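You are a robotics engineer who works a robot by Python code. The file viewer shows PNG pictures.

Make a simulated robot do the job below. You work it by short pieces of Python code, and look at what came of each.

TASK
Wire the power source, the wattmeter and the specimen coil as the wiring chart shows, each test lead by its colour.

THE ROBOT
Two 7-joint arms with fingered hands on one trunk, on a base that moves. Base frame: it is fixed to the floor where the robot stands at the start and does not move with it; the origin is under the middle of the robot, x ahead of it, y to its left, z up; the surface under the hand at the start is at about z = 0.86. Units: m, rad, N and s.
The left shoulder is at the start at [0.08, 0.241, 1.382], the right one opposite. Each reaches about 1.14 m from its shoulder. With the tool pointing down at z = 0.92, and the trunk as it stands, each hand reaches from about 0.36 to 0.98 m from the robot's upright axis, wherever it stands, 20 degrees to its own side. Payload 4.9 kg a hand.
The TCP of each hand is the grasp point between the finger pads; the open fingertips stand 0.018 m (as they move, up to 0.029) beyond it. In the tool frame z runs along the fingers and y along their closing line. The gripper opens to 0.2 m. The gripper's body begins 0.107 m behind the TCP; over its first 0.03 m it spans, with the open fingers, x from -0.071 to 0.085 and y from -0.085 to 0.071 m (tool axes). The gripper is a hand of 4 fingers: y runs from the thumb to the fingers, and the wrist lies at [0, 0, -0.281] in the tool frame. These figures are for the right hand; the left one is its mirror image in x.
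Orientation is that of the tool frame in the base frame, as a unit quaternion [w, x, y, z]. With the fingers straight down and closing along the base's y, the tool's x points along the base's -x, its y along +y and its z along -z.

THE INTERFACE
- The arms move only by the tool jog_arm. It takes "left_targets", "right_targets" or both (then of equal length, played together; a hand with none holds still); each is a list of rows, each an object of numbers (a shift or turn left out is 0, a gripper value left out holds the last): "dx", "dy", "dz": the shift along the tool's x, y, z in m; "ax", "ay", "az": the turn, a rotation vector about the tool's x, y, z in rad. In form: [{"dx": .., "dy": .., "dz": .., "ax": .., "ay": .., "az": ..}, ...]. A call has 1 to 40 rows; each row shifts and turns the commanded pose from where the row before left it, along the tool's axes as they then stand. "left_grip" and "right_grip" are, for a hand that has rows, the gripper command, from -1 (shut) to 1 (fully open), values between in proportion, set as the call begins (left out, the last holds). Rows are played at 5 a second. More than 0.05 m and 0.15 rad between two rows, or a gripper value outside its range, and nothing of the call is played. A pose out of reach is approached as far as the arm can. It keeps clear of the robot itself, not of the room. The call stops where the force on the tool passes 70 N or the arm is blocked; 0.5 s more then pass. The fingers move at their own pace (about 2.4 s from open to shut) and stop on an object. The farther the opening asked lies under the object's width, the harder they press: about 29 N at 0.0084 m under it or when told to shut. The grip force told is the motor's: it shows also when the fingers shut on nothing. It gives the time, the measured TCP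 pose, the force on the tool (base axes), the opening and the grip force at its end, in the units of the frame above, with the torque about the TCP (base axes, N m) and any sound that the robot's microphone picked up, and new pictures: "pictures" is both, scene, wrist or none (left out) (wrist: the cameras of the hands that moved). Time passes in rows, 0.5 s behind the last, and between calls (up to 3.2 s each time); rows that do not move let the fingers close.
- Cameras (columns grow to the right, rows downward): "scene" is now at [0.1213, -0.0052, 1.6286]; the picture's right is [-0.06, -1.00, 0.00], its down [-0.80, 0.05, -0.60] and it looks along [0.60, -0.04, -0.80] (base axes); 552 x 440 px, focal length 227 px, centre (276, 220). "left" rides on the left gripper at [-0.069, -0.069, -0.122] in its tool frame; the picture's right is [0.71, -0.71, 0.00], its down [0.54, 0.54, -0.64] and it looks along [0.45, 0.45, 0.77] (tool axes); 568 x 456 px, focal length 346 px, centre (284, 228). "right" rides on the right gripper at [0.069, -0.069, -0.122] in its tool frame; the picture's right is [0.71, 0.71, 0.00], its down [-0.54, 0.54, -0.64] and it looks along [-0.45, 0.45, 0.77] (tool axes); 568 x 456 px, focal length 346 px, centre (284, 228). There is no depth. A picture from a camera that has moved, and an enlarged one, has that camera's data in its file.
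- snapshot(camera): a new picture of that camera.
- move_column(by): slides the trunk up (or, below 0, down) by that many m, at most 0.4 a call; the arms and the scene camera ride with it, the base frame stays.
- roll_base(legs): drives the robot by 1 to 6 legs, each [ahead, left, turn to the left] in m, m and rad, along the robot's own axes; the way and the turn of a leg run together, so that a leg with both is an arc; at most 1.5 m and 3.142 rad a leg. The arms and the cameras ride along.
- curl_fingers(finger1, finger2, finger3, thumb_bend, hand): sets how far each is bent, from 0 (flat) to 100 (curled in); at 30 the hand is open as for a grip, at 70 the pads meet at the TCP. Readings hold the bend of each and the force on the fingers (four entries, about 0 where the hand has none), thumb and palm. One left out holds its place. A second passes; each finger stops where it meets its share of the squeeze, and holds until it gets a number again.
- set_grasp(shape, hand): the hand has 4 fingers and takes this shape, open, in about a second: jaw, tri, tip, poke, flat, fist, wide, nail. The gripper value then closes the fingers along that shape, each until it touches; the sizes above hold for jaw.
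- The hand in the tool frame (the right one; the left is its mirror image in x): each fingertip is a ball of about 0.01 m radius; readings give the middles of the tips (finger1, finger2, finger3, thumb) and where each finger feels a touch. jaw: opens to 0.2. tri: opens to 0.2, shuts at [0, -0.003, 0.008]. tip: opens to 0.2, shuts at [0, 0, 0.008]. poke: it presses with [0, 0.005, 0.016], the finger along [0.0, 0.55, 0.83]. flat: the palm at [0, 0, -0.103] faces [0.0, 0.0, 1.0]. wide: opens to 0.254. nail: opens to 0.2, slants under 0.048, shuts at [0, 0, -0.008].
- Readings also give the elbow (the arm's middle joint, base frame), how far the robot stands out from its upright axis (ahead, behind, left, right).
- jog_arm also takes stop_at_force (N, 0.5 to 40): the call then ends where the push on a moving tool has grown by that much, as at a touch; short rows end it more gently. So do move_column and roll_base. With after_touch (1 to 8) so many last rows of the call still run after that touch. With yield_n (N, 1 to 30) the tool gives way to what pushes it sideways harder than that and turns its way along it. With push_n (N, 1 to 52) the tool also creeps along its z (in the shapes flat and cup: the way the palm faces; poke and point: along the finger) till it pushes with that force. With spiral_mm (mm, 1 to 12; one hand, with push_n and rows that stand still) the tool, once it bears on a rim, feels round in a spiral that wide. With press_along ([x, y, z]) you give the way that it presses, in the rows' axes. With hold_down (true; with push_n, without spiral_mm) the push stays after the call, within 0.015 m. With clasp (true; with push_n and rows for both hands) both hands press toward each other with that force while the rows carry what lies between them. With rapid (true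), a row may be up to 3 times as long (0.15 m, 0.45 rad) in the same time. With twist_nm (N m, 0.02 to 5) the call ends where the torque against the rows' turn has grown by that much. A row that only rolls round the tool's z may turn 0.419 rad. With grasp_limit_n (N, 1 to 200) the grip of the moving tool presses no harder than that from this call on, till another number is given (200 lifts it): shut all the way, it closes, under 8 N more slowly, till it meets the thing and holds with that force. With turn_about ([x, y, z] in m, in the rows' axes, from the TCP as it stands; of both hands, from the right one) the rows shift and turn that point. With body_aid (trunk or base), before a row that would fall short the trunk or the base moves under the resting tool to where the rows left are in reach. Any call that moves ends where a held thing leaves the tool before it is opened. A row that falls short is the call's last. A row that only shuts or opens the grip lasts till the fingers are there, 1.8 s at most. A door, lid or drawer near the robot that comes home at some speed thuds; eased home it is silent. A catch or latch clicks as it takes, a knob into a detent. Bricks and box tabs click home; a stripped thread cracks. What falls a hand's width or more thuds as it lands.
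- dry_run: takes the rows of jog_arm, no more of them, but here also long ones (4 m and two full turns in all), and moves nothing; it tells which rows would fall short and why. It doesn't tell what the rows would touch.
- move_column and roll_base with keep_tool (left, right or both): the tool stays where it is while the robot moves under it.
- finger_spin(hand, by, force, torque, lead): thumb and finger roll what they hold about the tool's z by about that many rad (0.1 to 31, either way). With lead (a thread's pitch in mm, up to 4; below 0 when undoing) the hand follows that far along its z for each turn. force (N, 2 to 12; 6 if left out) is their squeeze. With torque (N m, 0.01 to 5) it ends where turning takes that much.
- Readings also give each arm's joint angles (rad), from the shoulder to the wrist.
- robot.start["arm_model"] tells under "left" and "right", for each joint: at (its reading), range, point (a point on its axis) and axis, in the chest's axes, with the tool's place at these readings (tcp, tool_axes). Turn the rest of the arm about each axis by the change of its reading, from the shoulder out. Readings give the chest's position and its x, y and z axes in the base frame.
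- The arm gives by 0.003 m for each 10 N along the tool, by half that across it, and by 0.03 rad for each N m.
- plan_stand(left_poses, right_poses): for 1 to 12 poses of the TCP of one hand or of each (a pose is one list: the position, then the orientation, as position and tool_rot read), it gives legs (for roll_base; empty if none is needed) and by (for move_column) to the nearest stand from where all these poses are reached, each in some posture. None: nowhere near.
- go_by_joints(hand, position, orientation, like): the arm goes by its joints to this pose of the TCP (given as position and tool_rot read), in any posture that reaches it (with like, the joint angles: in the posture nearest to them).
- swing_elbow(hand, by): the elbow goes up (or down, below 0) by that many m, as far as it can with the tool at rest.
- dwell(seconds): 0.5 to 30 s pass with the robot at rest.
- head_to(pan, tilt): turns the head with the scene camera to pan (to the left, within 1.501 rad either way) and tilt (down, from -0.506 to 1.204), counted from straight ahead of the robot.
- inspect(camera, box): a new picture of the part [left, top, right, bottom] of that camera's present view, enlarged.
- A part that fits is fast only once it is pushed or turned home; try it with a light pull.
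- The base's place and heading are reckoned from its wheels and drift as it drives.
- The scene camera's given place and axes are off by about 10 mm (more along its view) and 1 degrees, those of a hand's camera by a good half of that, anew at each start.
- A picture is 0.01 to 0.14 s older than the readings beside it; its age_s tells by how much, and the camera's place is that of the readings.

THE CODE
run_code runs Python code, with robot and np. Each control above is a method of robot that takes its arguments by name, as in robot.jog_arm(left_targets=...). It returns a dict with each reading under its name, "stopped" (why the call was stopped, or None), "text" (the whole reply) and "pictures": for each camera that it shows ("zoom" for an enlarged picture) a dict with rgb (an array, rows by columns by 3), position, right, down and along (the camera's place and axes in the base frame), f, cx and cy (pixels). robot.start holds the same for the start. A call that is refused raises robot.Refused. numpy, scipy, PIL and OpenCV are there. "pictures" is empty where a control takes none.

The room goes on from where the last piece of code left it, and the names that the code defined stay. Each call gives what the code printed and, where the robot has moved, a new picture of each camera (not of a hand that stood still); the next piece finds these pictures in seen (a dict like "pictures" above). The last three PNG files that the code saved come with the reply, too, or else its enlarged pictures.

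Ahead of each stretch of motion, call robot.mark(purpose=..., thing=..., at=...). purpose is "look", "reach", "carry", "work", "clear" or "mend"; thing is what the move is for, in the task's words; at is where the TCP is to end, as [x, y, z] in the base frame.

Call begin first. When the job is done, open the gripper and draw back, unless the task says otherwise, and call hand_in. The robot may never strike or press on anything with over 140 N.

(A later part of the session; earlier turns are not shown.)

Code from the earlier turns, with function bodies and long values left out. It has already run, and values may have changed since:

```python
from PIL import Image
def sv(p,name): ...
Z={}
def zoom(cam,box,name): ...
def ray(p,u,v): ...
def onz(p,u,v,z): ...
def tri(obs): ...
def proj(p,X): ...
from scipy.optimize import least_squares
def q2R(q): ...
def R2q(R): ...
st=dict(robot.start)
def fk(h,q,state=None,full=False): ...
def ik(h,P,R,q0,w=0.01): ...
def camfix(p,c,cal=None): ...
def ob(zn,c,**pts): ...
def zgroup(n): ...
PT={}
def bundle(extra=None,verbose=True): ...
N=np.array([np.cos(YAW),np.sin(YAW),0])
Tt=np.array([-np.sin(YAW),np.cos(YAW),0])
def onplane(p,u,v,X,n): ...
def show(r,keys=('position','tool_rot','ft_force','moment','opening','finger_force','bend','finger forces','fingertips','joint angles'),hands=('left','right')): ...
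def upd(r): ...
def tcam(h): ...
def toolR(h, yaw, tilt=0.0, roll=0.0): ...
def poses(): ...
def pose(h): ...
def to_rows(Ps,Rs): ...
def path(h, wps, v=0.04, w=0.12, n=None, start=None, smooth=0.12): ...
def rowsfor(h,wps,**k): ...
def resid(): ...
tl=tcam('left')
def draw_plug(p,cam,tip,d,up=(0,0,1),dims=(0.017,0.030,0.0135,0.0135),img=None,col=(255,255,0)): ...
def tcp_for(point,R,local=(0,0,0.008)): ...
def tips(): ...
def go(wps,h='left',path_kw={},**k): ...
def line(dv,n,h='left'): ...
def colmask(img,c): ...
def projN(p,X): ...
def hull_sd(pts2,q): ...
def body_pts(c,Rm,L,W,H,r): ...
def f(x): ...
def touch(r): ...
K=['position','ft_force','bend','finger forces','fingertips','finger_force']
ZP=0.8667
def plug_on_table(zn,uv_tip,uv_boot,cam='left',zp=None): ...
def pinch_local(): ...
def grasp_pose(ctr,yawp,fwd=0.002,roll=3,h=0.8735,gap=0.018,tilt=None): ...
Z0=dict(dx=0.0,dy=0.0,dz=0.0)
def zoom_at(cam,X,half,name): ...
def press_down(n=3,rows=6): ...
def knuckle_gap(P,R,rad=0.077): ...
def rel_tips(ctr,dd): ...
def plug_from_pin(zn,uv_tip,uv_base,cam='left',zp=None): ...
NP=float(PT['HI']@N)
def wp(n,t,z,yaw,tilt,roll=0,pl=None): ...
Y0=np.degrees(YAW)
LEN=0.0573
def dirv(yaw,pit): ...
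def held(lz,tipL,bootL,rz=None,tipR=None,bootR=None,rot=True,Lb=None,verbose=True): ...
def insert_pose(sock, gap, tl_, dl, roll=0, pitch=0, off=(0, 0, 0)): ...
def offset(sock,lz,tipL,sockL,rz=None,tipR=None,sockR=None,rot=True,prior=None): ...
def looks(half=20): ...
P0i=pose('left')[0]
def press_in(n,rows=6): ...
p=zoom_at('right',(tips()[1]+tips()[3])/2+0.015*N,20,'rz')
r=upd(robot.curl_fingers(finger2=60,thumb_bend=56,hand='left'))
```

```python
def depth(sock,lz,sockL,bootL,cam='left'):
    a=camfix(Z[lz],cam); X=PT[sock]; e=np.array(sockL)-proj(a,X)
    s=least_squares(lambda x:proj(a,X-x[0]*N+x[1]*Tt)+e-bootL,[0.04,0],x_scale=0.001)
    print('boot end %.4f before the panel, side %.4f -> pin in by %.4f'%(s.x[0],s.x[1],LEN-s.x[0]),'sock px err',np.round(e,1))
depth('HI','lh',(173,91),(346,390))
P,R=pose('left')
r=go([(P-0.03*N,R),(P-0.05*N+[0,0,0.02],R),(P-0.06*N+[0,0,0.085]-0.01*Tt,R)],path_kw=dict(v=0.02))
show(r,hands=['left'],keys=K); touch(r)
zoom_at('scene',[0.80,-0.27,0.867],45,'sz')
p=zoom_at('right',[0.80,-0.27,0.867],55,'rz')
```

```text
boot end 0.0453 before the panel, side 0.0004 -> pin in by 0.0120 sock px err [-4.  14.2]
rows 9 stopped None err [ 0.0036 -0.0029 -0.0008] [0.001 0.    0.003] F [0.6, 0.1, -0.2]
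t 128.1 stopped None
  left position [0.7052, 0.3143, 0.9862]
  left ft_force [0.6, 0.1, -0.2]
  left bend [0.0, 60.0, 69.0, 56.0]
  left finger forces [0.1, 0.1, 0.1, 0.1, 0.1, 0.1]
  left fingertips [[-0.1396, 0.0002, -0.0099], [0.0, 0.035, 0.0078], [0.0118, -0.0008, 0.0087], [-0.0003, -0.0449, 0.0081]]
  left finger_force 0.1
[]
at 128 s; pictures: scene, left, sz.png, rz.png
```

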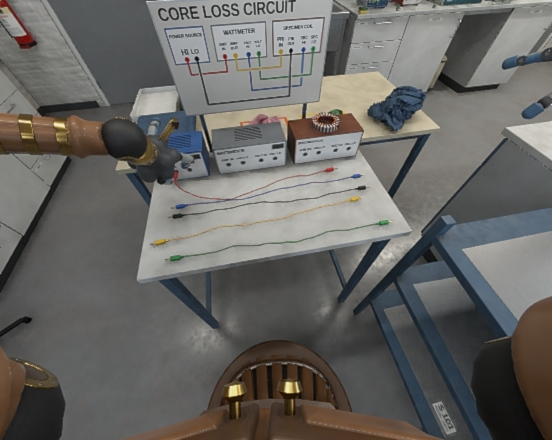

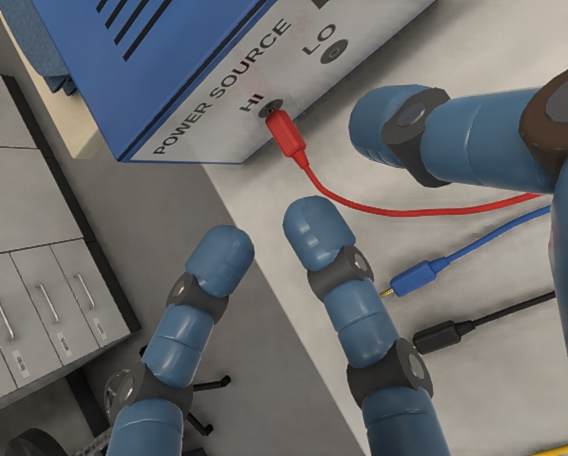

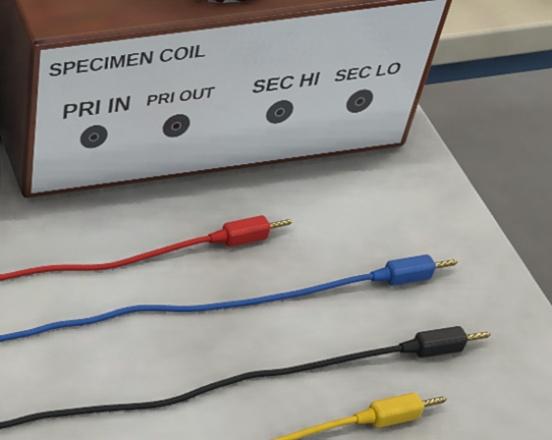

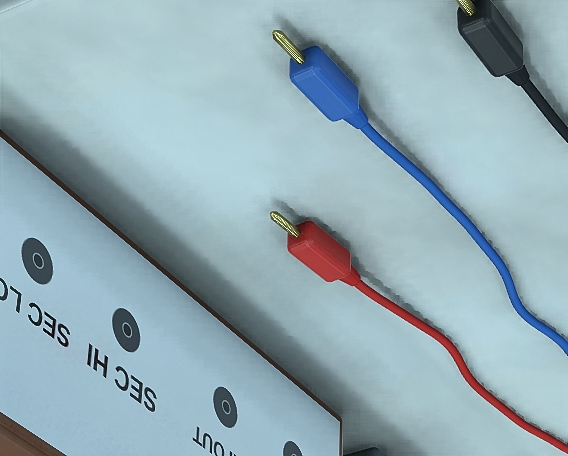

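```python
a=plug_on_table('sz',(292,221),(210,238),cam='scene')
b=plug_on_table('rz',(273,214),(358,280),cam='right')
plug_on_table('sz',(457,262),(372,277),cam='scene'); plug_on_table('rz',(275,33),(363,124),cam='right'); print(PT['blueR_b'])
for uv in [(200,307),(260,302),(130,308),(320,287)]:
    X=onz(camfix(Z['sz'],'scene'),*uv,0.862); print('blue cable',round(X@N,4),round(X@Tt,4))
for uv in [(150,252),(100,267),(30,270)]:
    X=onz(camfix(Z['sz'],'scene'),*uv,0.862); print('red cable',round(X@N,4),round(X@Tt,4))
tlc=camfix(tl,'left')
print('f2 nail DIP,PIP',[onplane(tlc,*uv,np.array([-0.012,0,0]),np.array([1.,0,0])) for uv in [(184,292),(122,396)]])
for n,uv in [('SLO',(37,261)),('SHI',(126,330)),('POUT',(225,407))]: print(n,np.array(uv)-proj(camfix(Z['rz'],'right'),PT[n]))
```

```text
plug [ 0.7915 -0.2472  0.8667] yaw -77.3 len 0.0568 n,t 0.75 -0.3537
plug [ 0.7931 -0.248   0.8667] yaw -76.5 len 0.0568 n,t 0.7515 -0.3547
plug [ 0.7481 -0.3414  0.8667] yaw -80.0 len 0.0571 n,t 0.694 -0.4411
plug [ 0.751  -0.3421  0.8667] yaw -80.6 len 0.0573 n,t 0.6968 -0.4422
[ 0.7489 -0.3422  0.8672]
blue cable 0.6939 -0.3059
blue cable 0.6906 -0.3435
blue cable 0.7018 -0.2634
blue cable 0.6957 -0.3844
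red cable 0.748 -0.29
red cable 0.741 -0.2551
red cable 0.7474 -0.211
f2 nail DIP,PIP [array([-0.012,  0.044, -0.02 ]), array([-0.012 ,  0.0705, -0.0519])]
SLO [-5.5088 -0.6633]
SHI [-5.7897 -0.2845]
POUT [-6.0286 -0.2147]
at 128 s; pictures: none, as the robot has not moved
```

```python
st0=dict(st)
L_=[('redR',0.73,-0.354,0.87,-79,0),('blueR',0.695,-0.441,0.87,-80,0),('blackR',0.635,-0.434,0.87,-84,0),('yelR',0.588,-0.389,0.87,-79,0),('greenR',0.474,-0.44,0.87,-84,0),
    ('blueL',0.675,0.215,0.87,102,0),('yelL',0.54,0.267,0.87,102,0),('greenL',0.474,0.217,0.87,98,0),
    ('LO',0.79,0.176,0.905,8,40),('pivP',0.85,0.176,0.987,8,55),('AIN',0.79,0.03,0.905,8,40),('SLO',0.79,-0.446,0.905,8,40),('pivC',0.85,-0.45,0.987,8,55)]
for dx,dy in [(0,-0.10),(0.0,-0.16),(0.04,-0.14)]:
    st['chest position']=list(np.array(st0['chest position'])+[dx,dy,0]); print(dx,dy)
    for n,*a in L_:
        P,R=wp(*a); q1,e=ik('left',P,R,np.array([0.6,1.6,-1.8,1.6,-1.8,1.5,0.0])); pts=fk('left',q1,full=True)[2]
        print('%8s'%n,np.round(q1,2),round(e,3),'sw',round(np.linalg.norm(pts[5]-pts[1]),3))
st.update(st0)
```

```text
0 -0.1
    redR [-0.05  1.48 -1.65  0.96 -1.6   1.46 -1.94] 0.0 sw 0.801
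   blueR [-0.26  1.48 -1.63  0.75 -1.59  1.46 -1.95] 0.0 sw 0.831
  blackR [-0.16  1.48 -1.65  1.06 -1.61  1.46 -1.81] 0.0 sw 0.784
    yelR [-0.02  1.5  -1.68  1.37 -1.62  1.45 -1.56] 0.0 sw 0.719
  greenR [-0.13  1.5  -1.69  1.49 -1.63  1.45 -1.4 ] 0.0 sw 0.688
   blueL [ 1.16  1.5  -1.72  1.82 -1.67  1.45  0.89] 0.0 sw 0.593
    yelL [ 1.46  1.53 -1.77  2.17 -1.72  1.43  0.93] 0.0 sw 0.475
  greenL [ 1.48  1.51 -1.8   2.38 -1.77  1.45  1.05] 0.0 sw 0.399
      LO [ 1.15  1.61 -1.88  2.   -2.37  0.98 -0.25] 0.0 sw 0.535
    pivP [ 1.15  1.6  -1.8   1.98 -2.61  0.96 -0.16] 0.0 sw 0.54
     AIN [ 0.86  1.59 -1.87  1.98 -2.4   1.16 -0.05] 0.0 sw 0.541
     SLO [-0.2   1.56 -1.87  1.07 -2.16  1.26  0.04] 0.0 sw 0.782
    pivC [-0.23  1.63 -1.93  1.03 -2.34  1.24  0.11] 0.0 sw 0.789
0.0 -0.16
    redR [ 0.09  1.49 -1.66  1.11 -1.6   1.45 -1.92] 0.0 sw 0.774
   blueR [-0.09  1.48 -1.65  0.98 -1.6   1.46 -1.89] 0.0 sw 0.798
  blackR [-0.01  1.49 -1.67  1.24 -1.61  1.45 -1.78] 0.0 sw 0.748
    yelR [ 0.12  1.5  -1.7   1.51 -1.63  1.44 -1.55] 0.0 sw 0.684
  greenR [ 0.    1.51 -1.71  1.65 -1.64  1.44 -1.38] 0.0 sw 0.644
   blueL [ 1.22  1.51 -1.72  1.76 -1.66  1.44  0.76] 0.0 sw 0.613
    yelL [ 1.53  1.55 -1.77  2.09 -1.69  1.41  0.78] 0.0 sw 0.503
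  greenL [ 1.58  1.55 -1.8   2.31 -1.74  1.41  0.89] 0.0 sw 0.424
      LO [ 1.23  1.62 -1.89  1.95 -2.32  0.89 -0.36] 0.0 sw 0.551
    pivP [ 1.24  1.59 -1.79  1.93 -2.57  0.85 -0.27] 0.0 sw 0.557
     AIN [ 0.98  1.6  -1.87  1.98 -2.39  1.09 -0.13] 0.0 sw 0.542
     SLO [-0.06  1.57 -1.86  1.25 -2.2   1.27  0.08] 0.0 sw 0.746
    pivC [-0.08  1.64 -1.9   1.22 -2.39  1.27  0.14] 0.0 sw 0.753
0.04 -0.14
    redR [ 0.11  1.49 -1.67  1.24 -1.61  1.45 -1.81] 0.0 sw 0.747
   blueR [-0.08  1.49 -1.66  1.11 -1.61  1.46 -1.78] 0.0 sw 0.775
  blackR [-0.02  1.49 -1.68  1.33 -1.62  1.45 -1.68] 0.0 sw 0.728
    yelR [ 0.09  1.51 -1.7   1.58 -1.63  1.44 -1.45] 0.0 sw 0.663
  greenR [-0.04  1.51 -1.71  1.7  -1.65  1.44 -1.29] 0.0 sw 0.632
   blueL [ 1.28  1.52 -1.73  1.9  -1.67  1.44  0.84] 0.0 sw 0.569
    yelL [ 1.59  1.55 -1.79  2.22 -1.72  1.41  0.84] 0.0 sw 0.459
  greenL [ 1.63  1.55 -1.83  2.42 -1.78  1.42  0.95] 0.0 sw 0.381
      LO [ 1.28  1.62 -1.89  2.08 -2.39  0.95 -0.29] 0.0 sw 0.508
    pivP [ 1.28  1.59 -1.8   2.06 -2.62  0.93 -0.21] 0.0 sw 0.513
     AIN [ 0.99  1.59 -1.88  2.1  -2.43  1.16 -0.06] 0.0 sw 0.502
     SLO [-0.07  1.57 -1.85  1.34 -2.22  1.34  0.15] 0.0 sw 0.727
    pivC [-0.09  1.65 -1.9   1.31 -2.39  1.35  0.2 ] 0.0 sw 0.734
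at 128 s; pictures: none, as the robot has not moved
```

```python
robot.mark(purpose='reach',thing='red test lead, right plug',at=[0.77,-0.25,0.885])
r=upd(robot.roll_base(legs=[[0,-0.11,0]]))
print(r['stopped'],r['robot x, y, heading']); show(r,keys=['position','ft_force'])
p=zoom('scene',[170,125,340,200],'s6')
p=zoom_at('right',PT['SHI']-0.02*N,70,'r6')
for zn,c in (('s6','scene'),('r6','right')): print(zn,{n:np.round(proj(camfix(Z[zn],c),PT[n]),1).tolist() for n in ['LO','AIN','AOUT','VHI','VLO','PIN','POUT','SHI','SLO']})
```

```text
None [0.0004, -0.1105, -0.003]
t 129.9 stopped None
  left position [0.7064, 0.2035, 0.9874]
  left ft_force [0.0, -0.1, 0.3]
  right position [0.5988, -0.7727, 1.1919]
  right ft_force [-0.2, 0.2, 0.7]
s6 {'LO': [-34.4, 248.9], 'AIN': [93.8, 231.6], 'AOUT': [141.2, 225.3], 'VHI': [200.8, 217.2], 'VLO': [247.1, 211.2], 'PIN': [346.3, 198.1], 'POUT': [390.6, 191.9], 'SHI': [446.5, 184.5], 'SLO': [489.6, 178.6]}
r6 {'LO': [612.0, 504.4], 'AIN': [547.4, 456.0], 'AOUT': [519.6, 435.1], 'VHI': [480.7, 406.0], 'VLO': [447.1, 380.5], 'PIN': [363.1, 317.0], 'POUT': [318.7, 284.1], 'SHI': [255.0, 236.1], 'SLO': [198.4, 193.9]}
at 130 s; pictures: scene, right, left, s6.png, r6.png
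```

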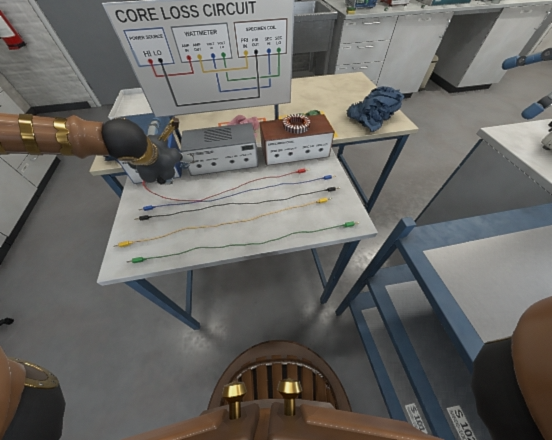

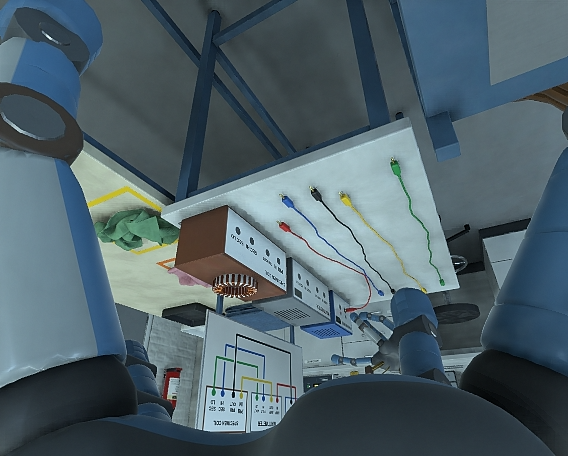

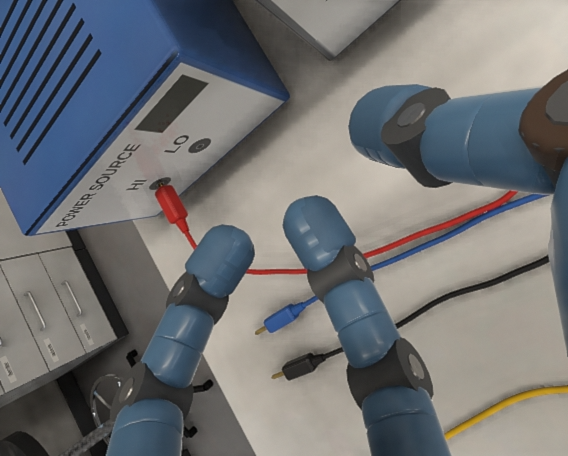

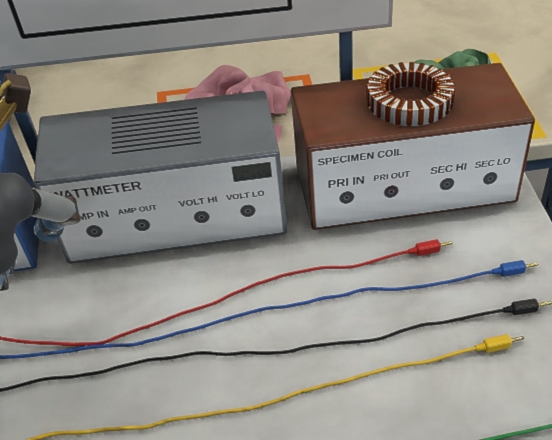

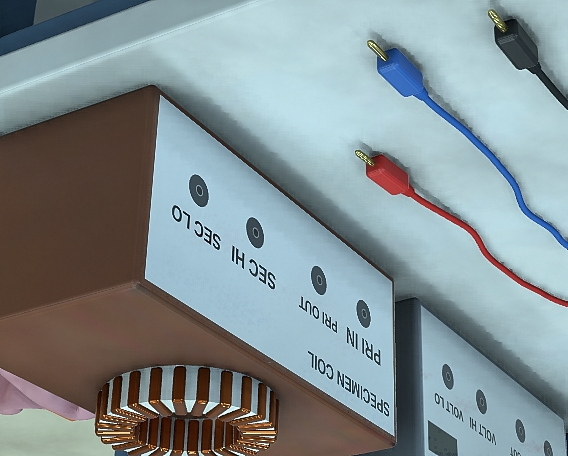

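```python
Z8=np.array([0,0,0.008])
cR=(a[0]+b[0])/2 if False else np.array([0.7922,-0.2476,0.8667]); print(cR@N,cR@Tt)
W=[wp(0.715,0.03,1.025,-12,28,pl=Z8),wp(0.715,-0.22,1.01,-58,8,pl=Z8),wp(0.722,-0.352,0.95,-79,0,-4,pl=Z8),wp(0.7245,-0.352,0.895,-79,0,-4,pl=Z8)]
rows=rowsfor('left',W,v=0.035,w=0.12); print(robot.dry_run(left_targets=rows)['text'])
r=go(W,path_kw=dict(v=0.035,w=0.12),left_grip=-0.3)
show(r,hands=['left'],keys=K+['opening','joint angles']); touch(r); print([(round(t@N,4),round(t@Tt,4),round(t[2],4)) for t in tips()])
p=zoom('left',[170,140,390,317],'lh')
```

```text
0.750608183815633 -0.3542230291624147
every row is in reach
left fingertips at the last pose, as now bent (base frame): [[0.794, -0.386, 0.913], [0.801, -0.242, 0.893], [0.764, -0.237, 0.894], [0.722, -0.257, 0.898]]
rows 19 stopped None err [0.0006 0.0005 0.0015] [-0.    -0.003 -0.001] F [-2.8, 0.4, -0.3]
t 134.9 stopped None
  left position [0.7672, -0.2484, 0.9045]
  left ft_force [-2.8, 0.4, -0.3]
  left bend [0.0, 56.0, 0.0, 55.0]
  left finger forces [0.0, 1.5, 0.0, 0.0, 0.1, 0.0]
  left fingertips [[-0.1462, 0.0004, -0.0132], [0.0001, 0.0442, 0.0067], [0.1444, 0.0001, -0.0115], [-0.0001, -0.0453, 0.0069]]
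  left finger_force 0.0
  left opening 0.0708
  left joint angles [-0.014, 1.618, -1.778, 1.011, -1.36, 1.44, -1.95]
['left_touch: [-, [-0.0011, 0.0908, -0.0506], -, -]']
[(np.float64(0.7348), np.float64(-0.4975), np.float64(0.9177)), (np.float64(0.7693), np.float64(-0.3492), np.float64(0.8949)), (np.float64(0.7189), np.float64(-0.2073), np.float64(0.9159)), (np.float64(0.6801), np.float64(-0.3541), np.float64(0.9006))]
at 135 s; pictures: scene, left, lh.png
```

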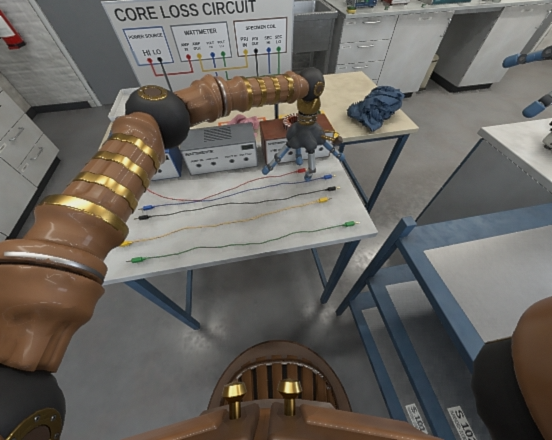

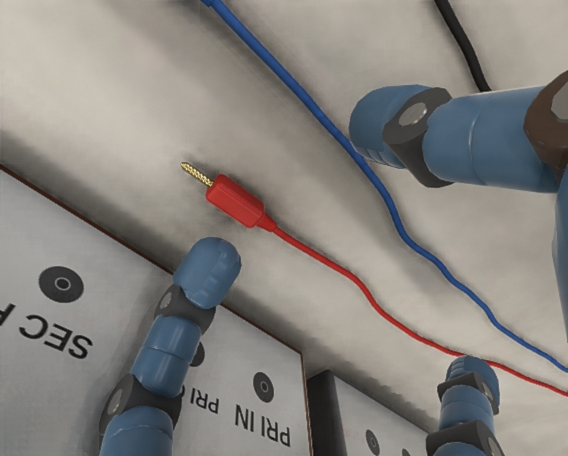

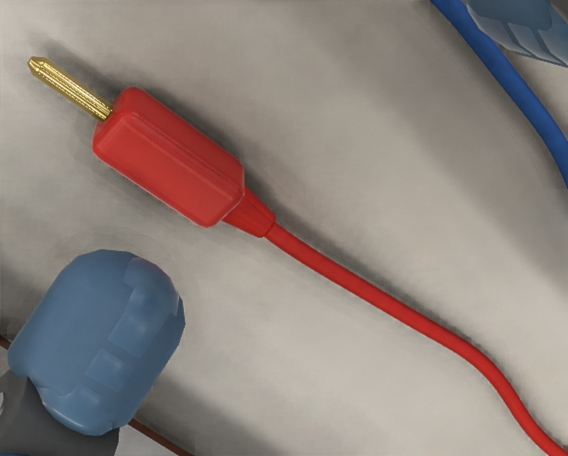

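```python
ctr,dd,yawp=plug_on_table('lh',(28,62),(270,229)); print(rel_tips(ctr,dd))
zoom('left',[20,240,400,456],'l16'); print({n:np.round(proj(camfix(Z['l16'],'left'),PT[n]),1).tolist() for n in ['PIN','POUT','SHI','VLO']})
```

```text
plug [ 0.7961 -0.2466  0.8667] yaw -76.9 len 0.0587 n,t 0.7546 -0.3538
[array([-0.0032,  0.0151,  0.8949]), array([-0.0063, -0.0742,  0.9006])]
{'PIN': [371.3, 343.5], 'POUT': [265.4, 289.3], 'SHI': [76.8, 191.4], 'VLO': [530.7, 426.6]}
at 135 s; pictures: l16.png
```

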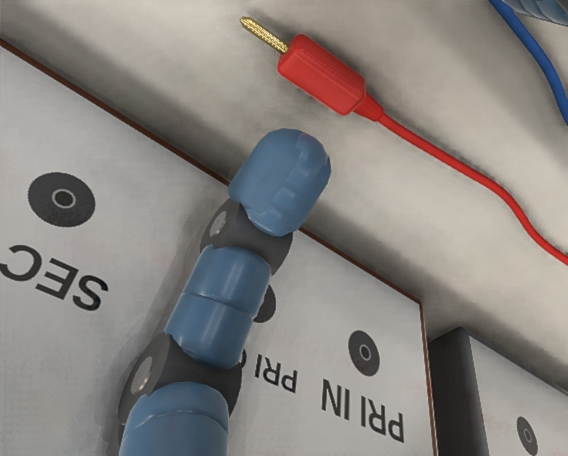

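```python
def plug_auto(zn,uv_tip,uv_boot,cam='left',L=0.0575):
    pc=camfix(Z[zn],cam); l0=np.linalg.norm(onz(pc,*uv_tip,ZP)-onz(pc,*uv_boot,ZP)); h=pc['position'][2]-ZP
    return plug_on_table(zn,uv_tip,uv_boot,cam,zp=pc['position'][2]-h*L/l0)
ctr,dd,yawp=plug_auto('lh',(28,62),(270,229))
F2=np.array([0,0.0445,0.0075]); zt=ctr[2]-0.0067
Wa=wp(0.7678,ctr@Tt+0.002,zt+0.0142,-79,0,-2,pl=F2)
r=go([Wa],path_kw=dict(v=0.004),stop_at_force=4)
show(r,hands=['left'],keys=K); touch(r); print(rel_tips(ctr,dd))
p=zoom('left',[130,140,390,349],'lh')
```

```text
plug [ 0.7947 -0.248   0.8697] yaw -76.9 len 0.0575 n,t 0.753 -0.3549
rows 7 stopped None err [-0.      0.0008 -0.0003] [-0.003  0.002 -0.002] F [-0.1, -0.4, 0.9]
t 136.7 stopped None
  left position [0.7656, -0.2516, 0.886]
  left ft_force [-0.1, -0.4, 0.9]
  left bend [0.0, 56.0, 0.0, 55.0]
  left finger forces [0.1, 0.0, 0.1, 0.0, 0.0, 0.1]
  left fingertips [[-0.1462, 0.0004, -0.0132], [-0.0003, 0.0454, 0.0067], [0.1444, 0.0001, -0.0115], [-0.0001, -0.0453, 0.0069]]
  left finger_force 0.1
[]
[array([-0.001 ,  0.0159,  0.8776]), array([-0.0047, -0.0746,  0.8808])]
at 137 s; pictures: scene, left, lh.png
```

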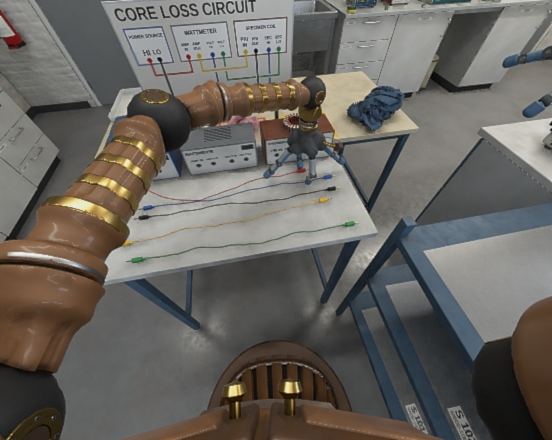

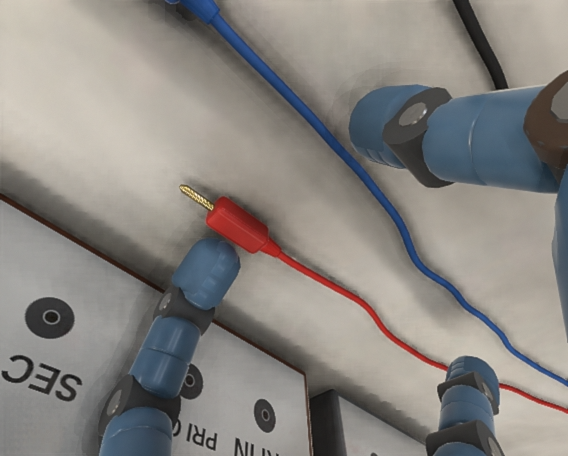

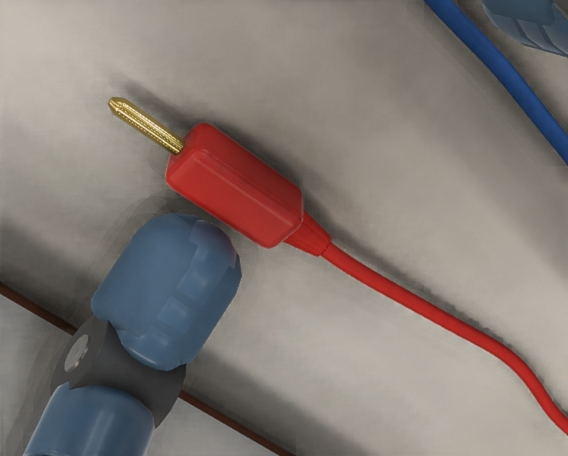

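```python
r=upd(robot.jog_arm(left_targets=line(-0.016*N,4),left_grip=-0.49))
show(r,hands=['left'],keys=K+['opening']); touch(r)
c=pose('left')[0]
r=go([wp(0.7235,ctr@Tt+0.003,zt+0.029,-79,0,0)],path_kw=dict(n=4),left_grip=-0.76)
show(r,hands=['left'],keys=K+['opening']); touch(r)
p=zoom('left',[170,110,410,303],'lh')
```

```text
t 138.0 stopped None
  left position [0.7493, -0.2536, 0.8853]
  left ft_force [-0.4, 0.4, 0.0]
  left bend [0.0, 66.0, 0.0, 55.0]
  left finger forces [0.0, 0.0, 0.1, 0.0, 0.0, 0.0]
  left fingertips [[-0.1446, 0.0005, -0.0119], [-0.0007, 0.0309, -0.0066], [0.1444, 0.0001, -0.0115], [-0.0001, -0.0341, -0.0044]]
  left finger_force 0.0
  left opening 0.0454
[]
rows 4 stopped None err [-0.0002 -0.0015 -0.    ] [ 0.001  0.004 -0.002] F [0.3, 0.9, 0.8]
t 139.3 stopped None
  left position [0.7648, -0.2505, 0.8845]
  left ft_force [0.3, 0.9, 0.8]
  left bend [0.0, 71.0, 0.0, 60.0]
  left finger forces [0.1, 0.0, 0.0, 0.1, 0.1, 0.0]
  left fingertips [[-0.143, 0.0005, -0.0102], [-0.0004, 0.0212, -0.0083], [0.1453, -0.0004, -0.013], [-0.0007, -0.0221, -0.0073]]
  left finger_force 0.0
  left opening 0.0238
[]
at 139 s; pictures: scene, left, lh.png
```

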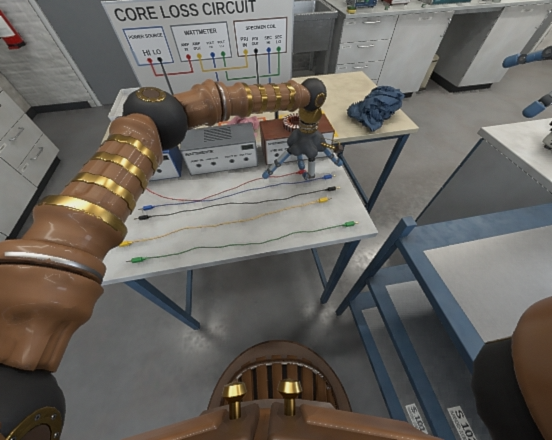

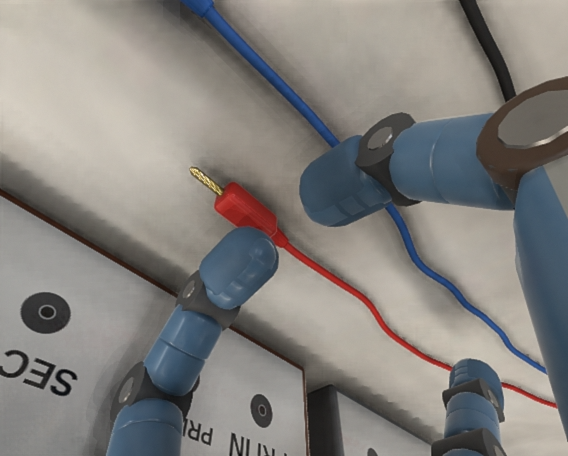

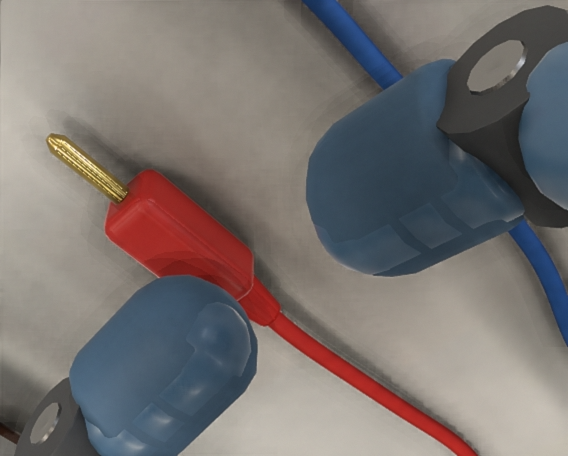

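```python
ctr,dd,yawp=plug_auto('lh',(48,138),(274,317)); print(rel_tips(ctr,dd))
```

```text
plug [ 0.7873 -0.25    0.8695] yaw -81.3 len 0.0575 n,t 0.7454 -0.3559
[array([-0.0033, -0.001 ,  0.8927]), array([-0.0013, -0.0443,  0.8919])]
at 139 s; pictures: none, as the robot has not moved
```

```python
robot.mark(purpose='mend',thing='red test lead, right plug',at=[0.765,-0.25,0.885])
r=upd(robot.jog_arm(left_targets=line(-0.001*N+0.001*Tt,1)+[Z0]*2,left_grip=-0.3))
show(r,hands=['left'],keys=K+['opening']); touch(r); print(rel_tips(ctr,dd))
r=upd(robot.jog_arm(left_targets=line(-0.028*N,5)))
show(r,hands=['left'],keys=K+['opening']); touch(r)
p=zoom('left',[130,140,390,349],'lh0')
r=go([wp(0.7225,ctr@Tt+0.003,zt+0.029,-80,0,0)],path_kw=dict(n=5),left_grip=-0.76)
show(r,hands=['left'],keys=K+['opening']); touch(r)
p=zoom('left',[190,100,430,293],'lh')
```

```text
t 140.4 stopped None
  left position [0.7629, -0.2491, 0.8845]
  left ft_force [-0.2, 0.4, 0.6]
  left bend [0.0, 56.0, 0.0, 55.0]
  left finger forces [0.1, 0.2, 0.0, 0.0, 0.0, 0.0]
  left fingertips [[-0.1441, 0.0001, -0.0107], [-0.0004, 0.0446, 0.0068], [0.1453, -0.0004, -0.013], [-0.0002, -0.0449, 0.0068]]
  left finger_force 0.0
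  left opening 0.0702
[]
[array([-0.0059,  0.0206,  0.8775]), array([-0.0026, -0.0688,  0.8779])]
t 141.8 stopped None
  left position [0.7379, -0.2528, 0.8839]
  left ft_force [0.3, -0.7, 0.3]
  left bend [0.0, 56.0, 0.0, 55.0]
  left finger forces [0.0, 0.1, 0.0, 0.0, 0.0, 0.1]
  left fingertips [[-0.1441, 0.0001, -0.0107], [-0.0004, 0.0446, 0.0068], [0.1453, -0.0004, -0.013], [-0.0002, -0.0449, 0.0068]]
  left finger_force 0.1
  left opening 0.0701
[]
rows 5 stopped None err [-0.0012  0.0012  0.0014] [ 0.002 -0.001  0.008] F [0.2, -0.1, -0.5]
t 143.4 stopped None
  left position [0.763, -0.2489, 0.8859]
  left ft_force [0.2, -0.1, -0.5]
  left bend [0.0, 72.0, 0.0, 59.0]
  left finger forces [0.1, 0.0, 0.0, 0.0, 0.1, 0.0]
  left fingertips [[-0.141, -0.0005, -0.0085], [0.0002, 0.0209, -0.0084], [0.1435, -0.0002, -0.0123], [-0.0003, -0.0223, -0.0084]]
  left finger_force 10.9
  left opening 0.0257
[]
at 143 s; pictures: scene, lh0.png, lh.png
```

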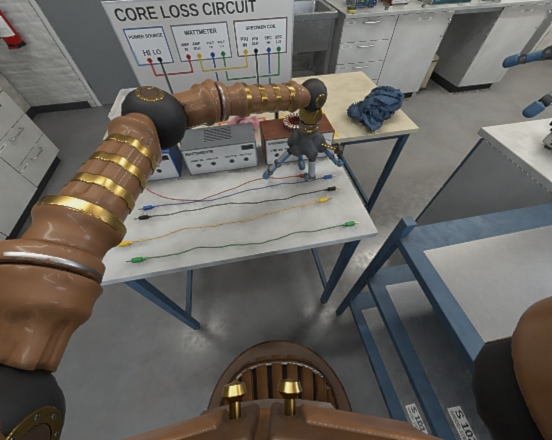

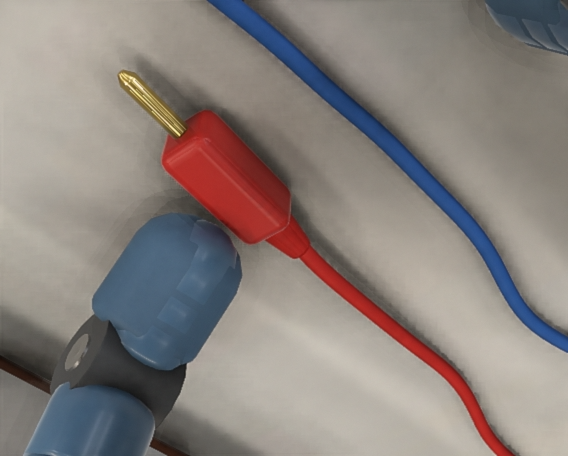

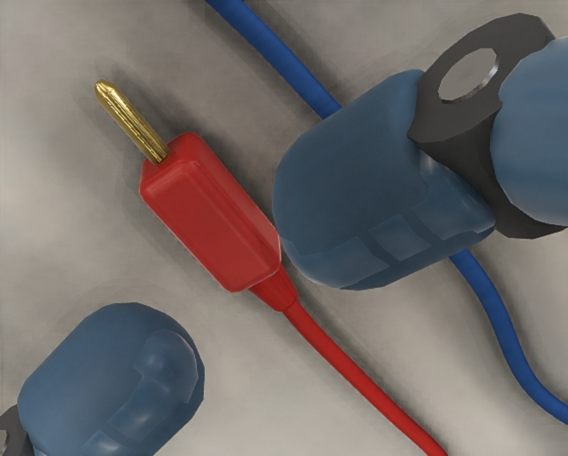

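```python
ctr,dd,yawp=plug_auto('lh',(98,83),(291,306)); print(rel_tips(ctr,dd))
for y in (np.degrees(yawp),np.degrees(yawp)+4,np.degrees(yawp)+8):
    c=ctr-0.004*dd; P2,R2=wp(c@N,c@Tt,ctr[2]+0.006,y,0); print(y,knuckle_gap(P2,R2,0.076),[(round((P2+R2@np.array([s*0.146,0,0]))@N,3),round((P2+R2@np.array([s*0.146,0,0]))@Tt,3)) for s in(-1,1)])
```

```text
plug [ 0.7642 -0.2518  0.8704] yaw -89.2 len 0.0575 n,t 0.7223 -0.3545
[array([-0.0066,  0.0194,  0.8943]), array([ 0.0012, -0.0231,  0.8943])]
-89.236284610286 0.006094565298441447 [(np.float64(0.705), np.float64(-0.495)), (np.float64(0.741), np.float64(-0.206))]
-85.236284610286 0.005619030954399208 [(np.float64(0.715), np.float64(-0.496)), (np.float64(0.731), np.float64(-0.205))]
-81.236284610286 0.005513203984276694 [(np.float64(0.725), np.float64(-0.497)), (np.float64(0.721), np.float64(-0.205))]
at 143 s; pictures: none, as the robot has not moved
```

```python
def pick(ctr,dd,yaw_deg,thing,back=0.005,side=0.0):
    lf=np.array([-dd[1],dd[0],0]); c=ctr-back*dd+side*lf
    W=wp(c@N,c@Tt,ctr[2]+0.005,yaw_deg,0)
    robot.mark(purpose='reach',thing=thing,at=list(map(float,W[0])))
    r=go([(W[0]+[0,0,0.012],W[1]),W],path_kw=dict(v=0.007,w=0.08)); print(rel_tips(ctr,dd))
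    r=upd(robot.jog_arm(left_targets=[Z0]*4,push_n=3)); print('press',r['left_ft_force'],r['left_position'],r['left_finger forces'])
    r=upd(robot.jog_arm(left_targets=[Z0]*5,push_n=3,left_grip=-1,grasp_limit_n=5))
    show(r,hands=['left'],keys=K+['opening']); touch(r); print(rel_tips(ctr,dd))
    return r
r=pick(ctr,dd,-85,'red test lead, right plug')
p=zoom('left',[195,110,415,287],'lh')
```

```text
rows 5 stopped None err [-0.0004 -0.002  -0.0007] [ 0.004  0.002 -0.001] F [0.2, 0.2, 0.3]
[array([-0.0048,  0.0208,  0.8761]), array([-0.0011, -0.0221,  0.8746])]
press [0.8, -1.2, 2.1] [0.7639, -0.2487, 0.8639] [0.0, 0.0, 0.0, 0.0, 0.0, 0.0]
t 148.1 stopped None
  left position [0.7637, -0.2472, 0.8654]
  left ft_force [-0.2, 0.4, 6.0]
  left bend [14.0, 73.0, 15.0, 63.0]
  left finger forces [3.5, 5.3, 3.1, 0.0, 5.3, 0.0]
  left fingertips [[-0.1333, -0.0003, -0.0028], [0.0001, 0.0146, -0.0071], [0.1324, 0.0004, -0.0018], [0.0002, -0.0143, -0.0084]]
  left finger_force 5.0
  left opening 0.0079
['left_touch: [[-0.1335, 0.0002, 0.0051], [0.0004, 0.0067, -0.0069], [0.1321, -0.0008, 0.0062], [-0.0004, -0.0068, -0.0074]]']
[array([-0.0058,  0.0141,  0.8725]), array([-0.0037, -0.0147,  0.8738])]
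at 148 s; pictures: scene, left, lh.png
```

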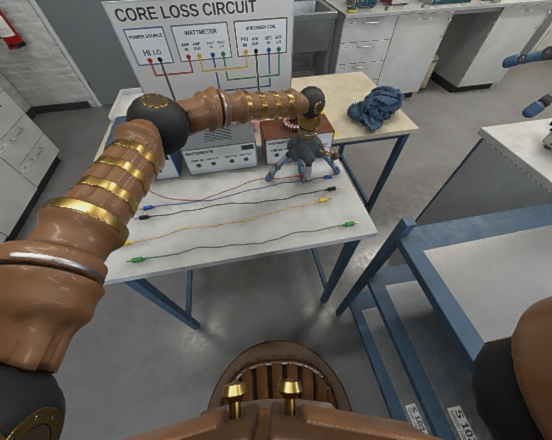

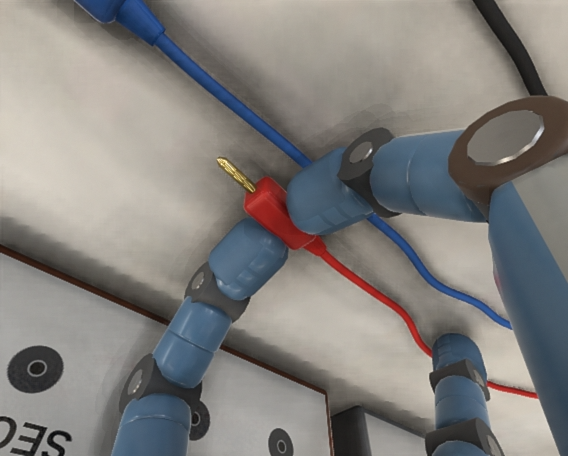

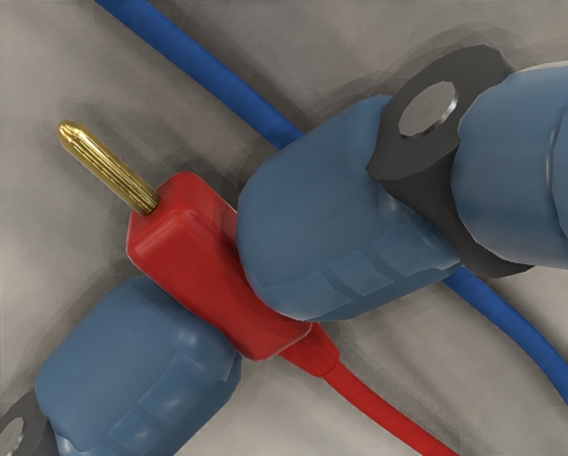

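```python
def pivot(t,tilt=56,yaw=None,roll=0,thing=''):
    yaw=Y0 if yaw is None else yaw
    Wb=wp(NP+0.032,t,0.984,yaw,tilt,roll)
    robot.mark(purpose='work',thing=thing+' (level it in the pinch)',at=list(map(float,Wb[0])))
    r=go([wp(NP+0.019,t,0.998,yaw,tilt,roll),Wb],path_kw=dict(v=0.004),stop_at_force=5.5)
    show(r,hands=['left'],keys=K+['opening']); touch(r); print(tips()); return r
robot.mark(purpose='carry',thing='red test lead, right plug',at=list(map(float,wp(NP+0.013,0.02,1.01,Y0,56)[0])))
r=upd(robot.jog_arm(left_targets=line([0,0,0.024],3)))
print(r['stopped'],r['left_finger forces'])
W=[wp(0.718,-0.31,0.945,-80,4),wp(0.72,-0.2,0.99,-60,16),wp(0.755,-0.055,1.018,-20,43),wp(NP+0.011,0.02,1.012,Y0,56)]
r=go(W,path_kw=dict(v=0.033,w=0.13))
show(r,hands=['left'],keys=K+['opening']); touch(r)
if r['stopped'] is None and r['left_finger forces'][1]>2:
    r=pivot(0.02,thing='red test lead, right plug')
p=zoom('left',[195,110,415,287],'lh')
p=zoom_at('right',(tips()[1]+tips()[3])/2,25,'rz'); Image.fromarray(p['rgb']).rotate(180).save('rz.png')
```

```text
None [0.1, 5.3, 0.1, 0.0, 5.3, 0.1]
rows 19 stopped None err [ 0.0015 -0.0003 -0.001 ] [ 0.002  0.001 -0.01 ] F [0.4, 0.2, 0.3]
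t 153.9 stopped None
  left position [0.8254, 0.1343, 1.0068]
  left ft_force [0.4, 0.2, 0.3]
  left bend [23.0, 73.0, 22.0, 63.0]
  left finger forces [0.1, 5.1, 0.1, 0.1, 5.1, 0.0]
  left fingertips [[-0.121, 0.0003, 0.0038], [0.0001, 0.0146, -0.0071], [0.1214, 0.0003, 0.0026], [0.0002, -0.0143, -0.0084]]
  left finger_force 5.4
  left opening 0.0076
['left_touch: [-, [0.0002, 0.0064, -0.008], -, [0.0, -0.0071, -0.0078]]']
rows 11 stopped stopped in row 11 (left hand): the force on the tool changed by as much as was asked; the commanded pose now lies on the row's line, as far along as the tool got err [-0.0025 -0.0003  0.005 ] [-0.005 -0.004  0.009] F [0.5, -0.4, 3.0]
t 156.6 stopped stopped in row 11 (left hand): the force on the tool changed by as much as was asked; the commanded pose now lies on the row's line, as far along as the tool got
  left position [0.8422, 0.1372, 0.9848]
  left ft_force [0.5, -0.4, 3.0]
  left bend [23.0, 74.0, 22.0, 63.0]
  left finger forces [0.0, 5.0, 0.0, 0.0, 6.0, 0.1]
  left fingertips [[-0.121, 0.0003, 0.0038], [-0.0007, 0.0128, -0.0078], [0.1214, 0.0003, 0.0026], [0.0001, -0.0129, -0.0087]]
  left finger_force 4.3
  left opening 0.0073
['left_touch: [-, [0.0006, 0.0072, -0.0033], -, [0.0006, -0.0065, -0.0036]]']
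[array([0.9118, 0.1484, 1.0832]), array([0.8343, 0.149 , 0.9896]), array([0.7775, 0.1274, 0.8825]), array([0.8369, 0.1234, 0.9896])]
at 157 s; pictures: scene, left, lh.png, rz.png
```

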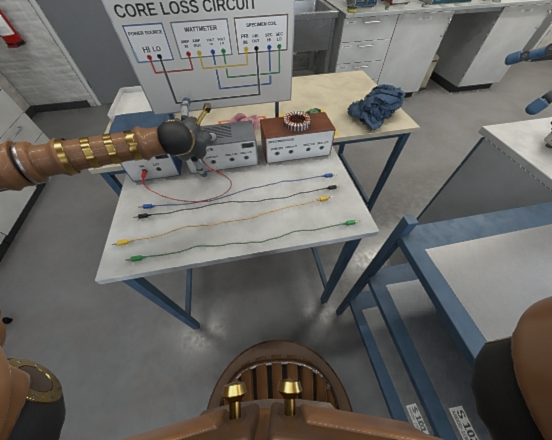

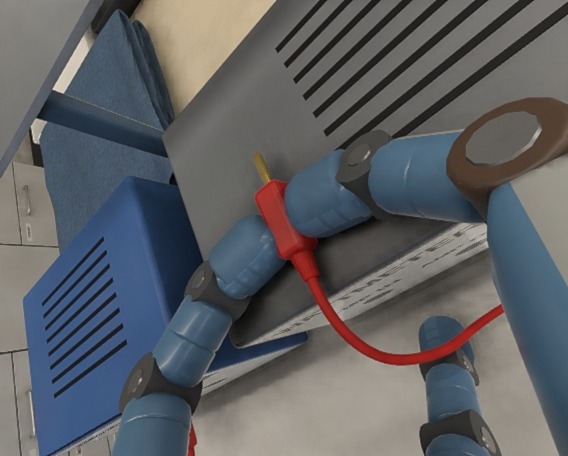

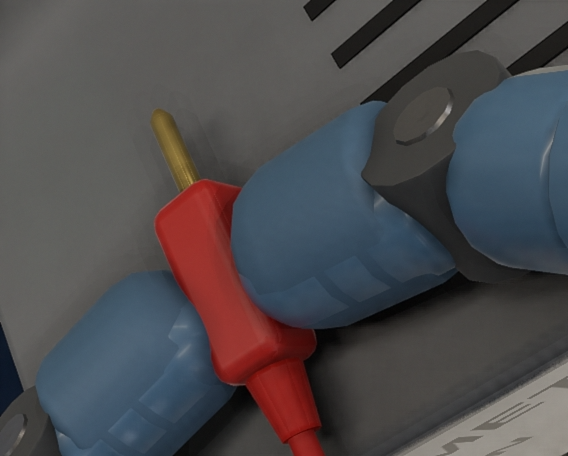

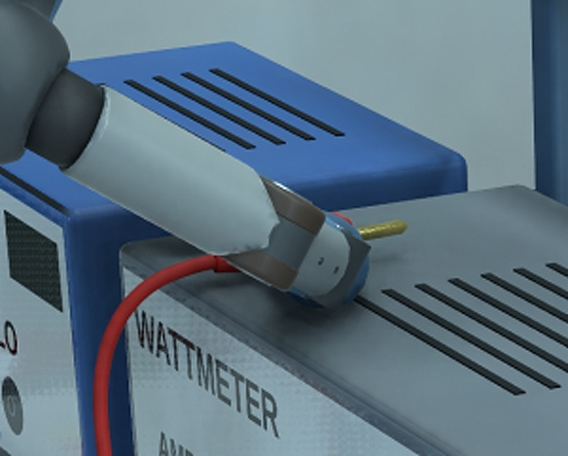

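```python
robot.mark(purpose='carry',thing='red test lead, right plug',at=list(map(float,wp(NP-0.05,0.032,0.906,Y0,44)[0])))
r=go([wp(NP+0.015,0.022,1.003,Y0,54),wp(NP-0.025,0.028,1.002,Y0,49)],path_kw=dict(v=0.015))
show(r,hands=['left'],keys=K+['opening']); touch(r)
p=zoom('left',[195,110,415,287],'lh')
p=zoom_at('right',(tips()[1]+tips()[3])/2,25,'rz'); Image.fromarray(p['rgb']).rotate(180).save('rz.png')
```

```text
rows 7 stopped None err [-0.0016 -0.      0.0001] [ 0.005 -0.    -0.004] F [0.2, -0.9, 0.2]
t 158.2 stopped None
  left position [0.785, 0.1375, 0.9972]
  left ft_force [0.2, -0.9, 0.2]
  left bend [22.0, 74.0, 22.0, 63.0]
  left finger forces [0.0, 4.2, 0.0, 0.1, 4.3, 0.0]
  left fingertips [[-0.1215, 0.0002, 0.0029], [-0.0002, 0.0122, -0.0076], [0.1224, 0.0002, 0.0039], [0.0006, -0.0137, -0.0079]]
  left finger_force 4.8
  left opening 0.0059
['left_touch: [-, [-0.001, 0.0058, -0.0042], -, [0.0011, -0.0064, -0.0054]]']
at 158 s; pictures: scene, left, lh.png, rz.png
```

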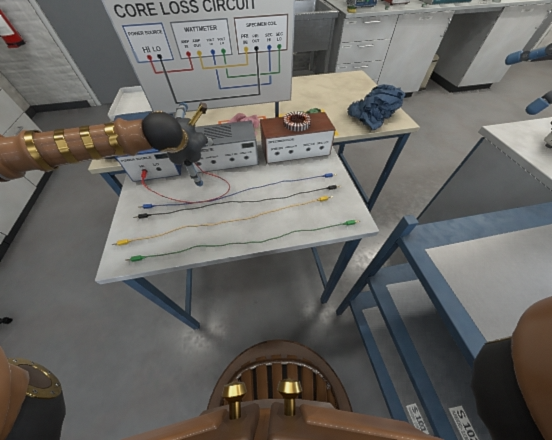

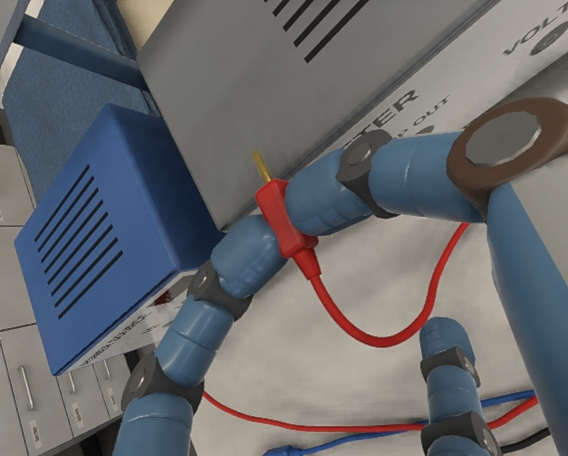

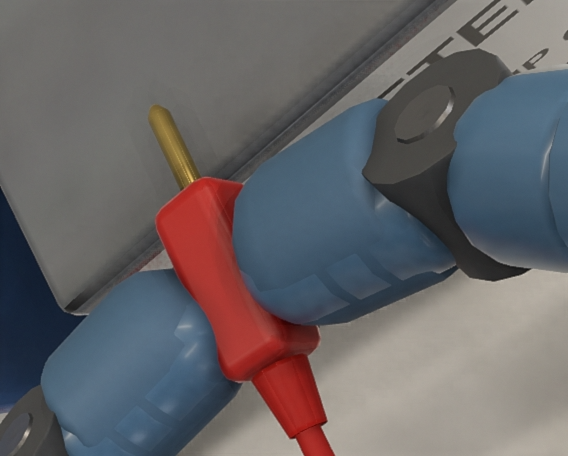

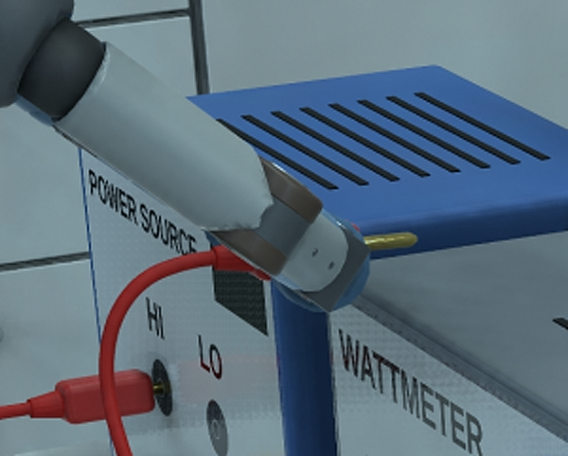

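```python
print(st.keys())
p=robot.snapshot(camera='left')['pictures']['left']; sv(p,'l.png')
p=zoom('scene',[130,60,430,300],'sc')
p=zoom_at('right',(tips()[1]+tips()[3])/2,25,'rz'); Image.fromarray(p['rgb']).rotate(180).save('rz.png')
print(pose('left'), tips(), st['left_bend'] if 'left_bend' in st else None)
```

```text
dict_keys(['stopped', 'text', 'time_s', 'left_position', 'left_tool_rot', 'left_ft_force', 'left_moment', 'left_opening', 'left_finger_force', 'left_shape', 'left_bend', 'left_finger forces', 'left_fingertips', 'left_joint angles', 'left_elbow', 'right_position', 'right_tool_rot', 'right_ft_force', 'right_moment', 'right_opening', 'right_finger_force', 'right_shape', 'right_bend', 'right_finger forces', 'right_fingertips', 'right_joint angles', 'right_elbow', 'trunk travel left (down, up)', 'robot x, y, heading', 'stands out', 'chest position', 'chest axes', 'head pan, tilt', 'pictures', 'arm_model', 'left_mean force', 'right_mean force', "left joints allow a turn about the tool's z of", "right joints allow a turn about the tool's z of", 'stopped in row 8 (left hand)', 'left_touch', 'stopped in row 6 (left hand)', 'stopped in row 2 (left hand)', 'stopped in row 11 (left hand)'])
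(array([0.785 , 0.1375, 0.9972]), array([[-0.6501, -0.1338,  0.748 ],
       [-0.0841,  0.991 ,  0.1041],
       [-0.7552,  0.0048, -0.6555]])) [array([0.8661, 0.1482, 1.0871]), array([0.7778, 0.1488, 1.0024]), array([0.7083, 0.1278, 0.9022]), array([0.7805, 0.1231, 1.0019])] [22.0, 74.0, 22.0, 63.0]
at 158 s; pictures: l.png, sc.png, rz.png
```

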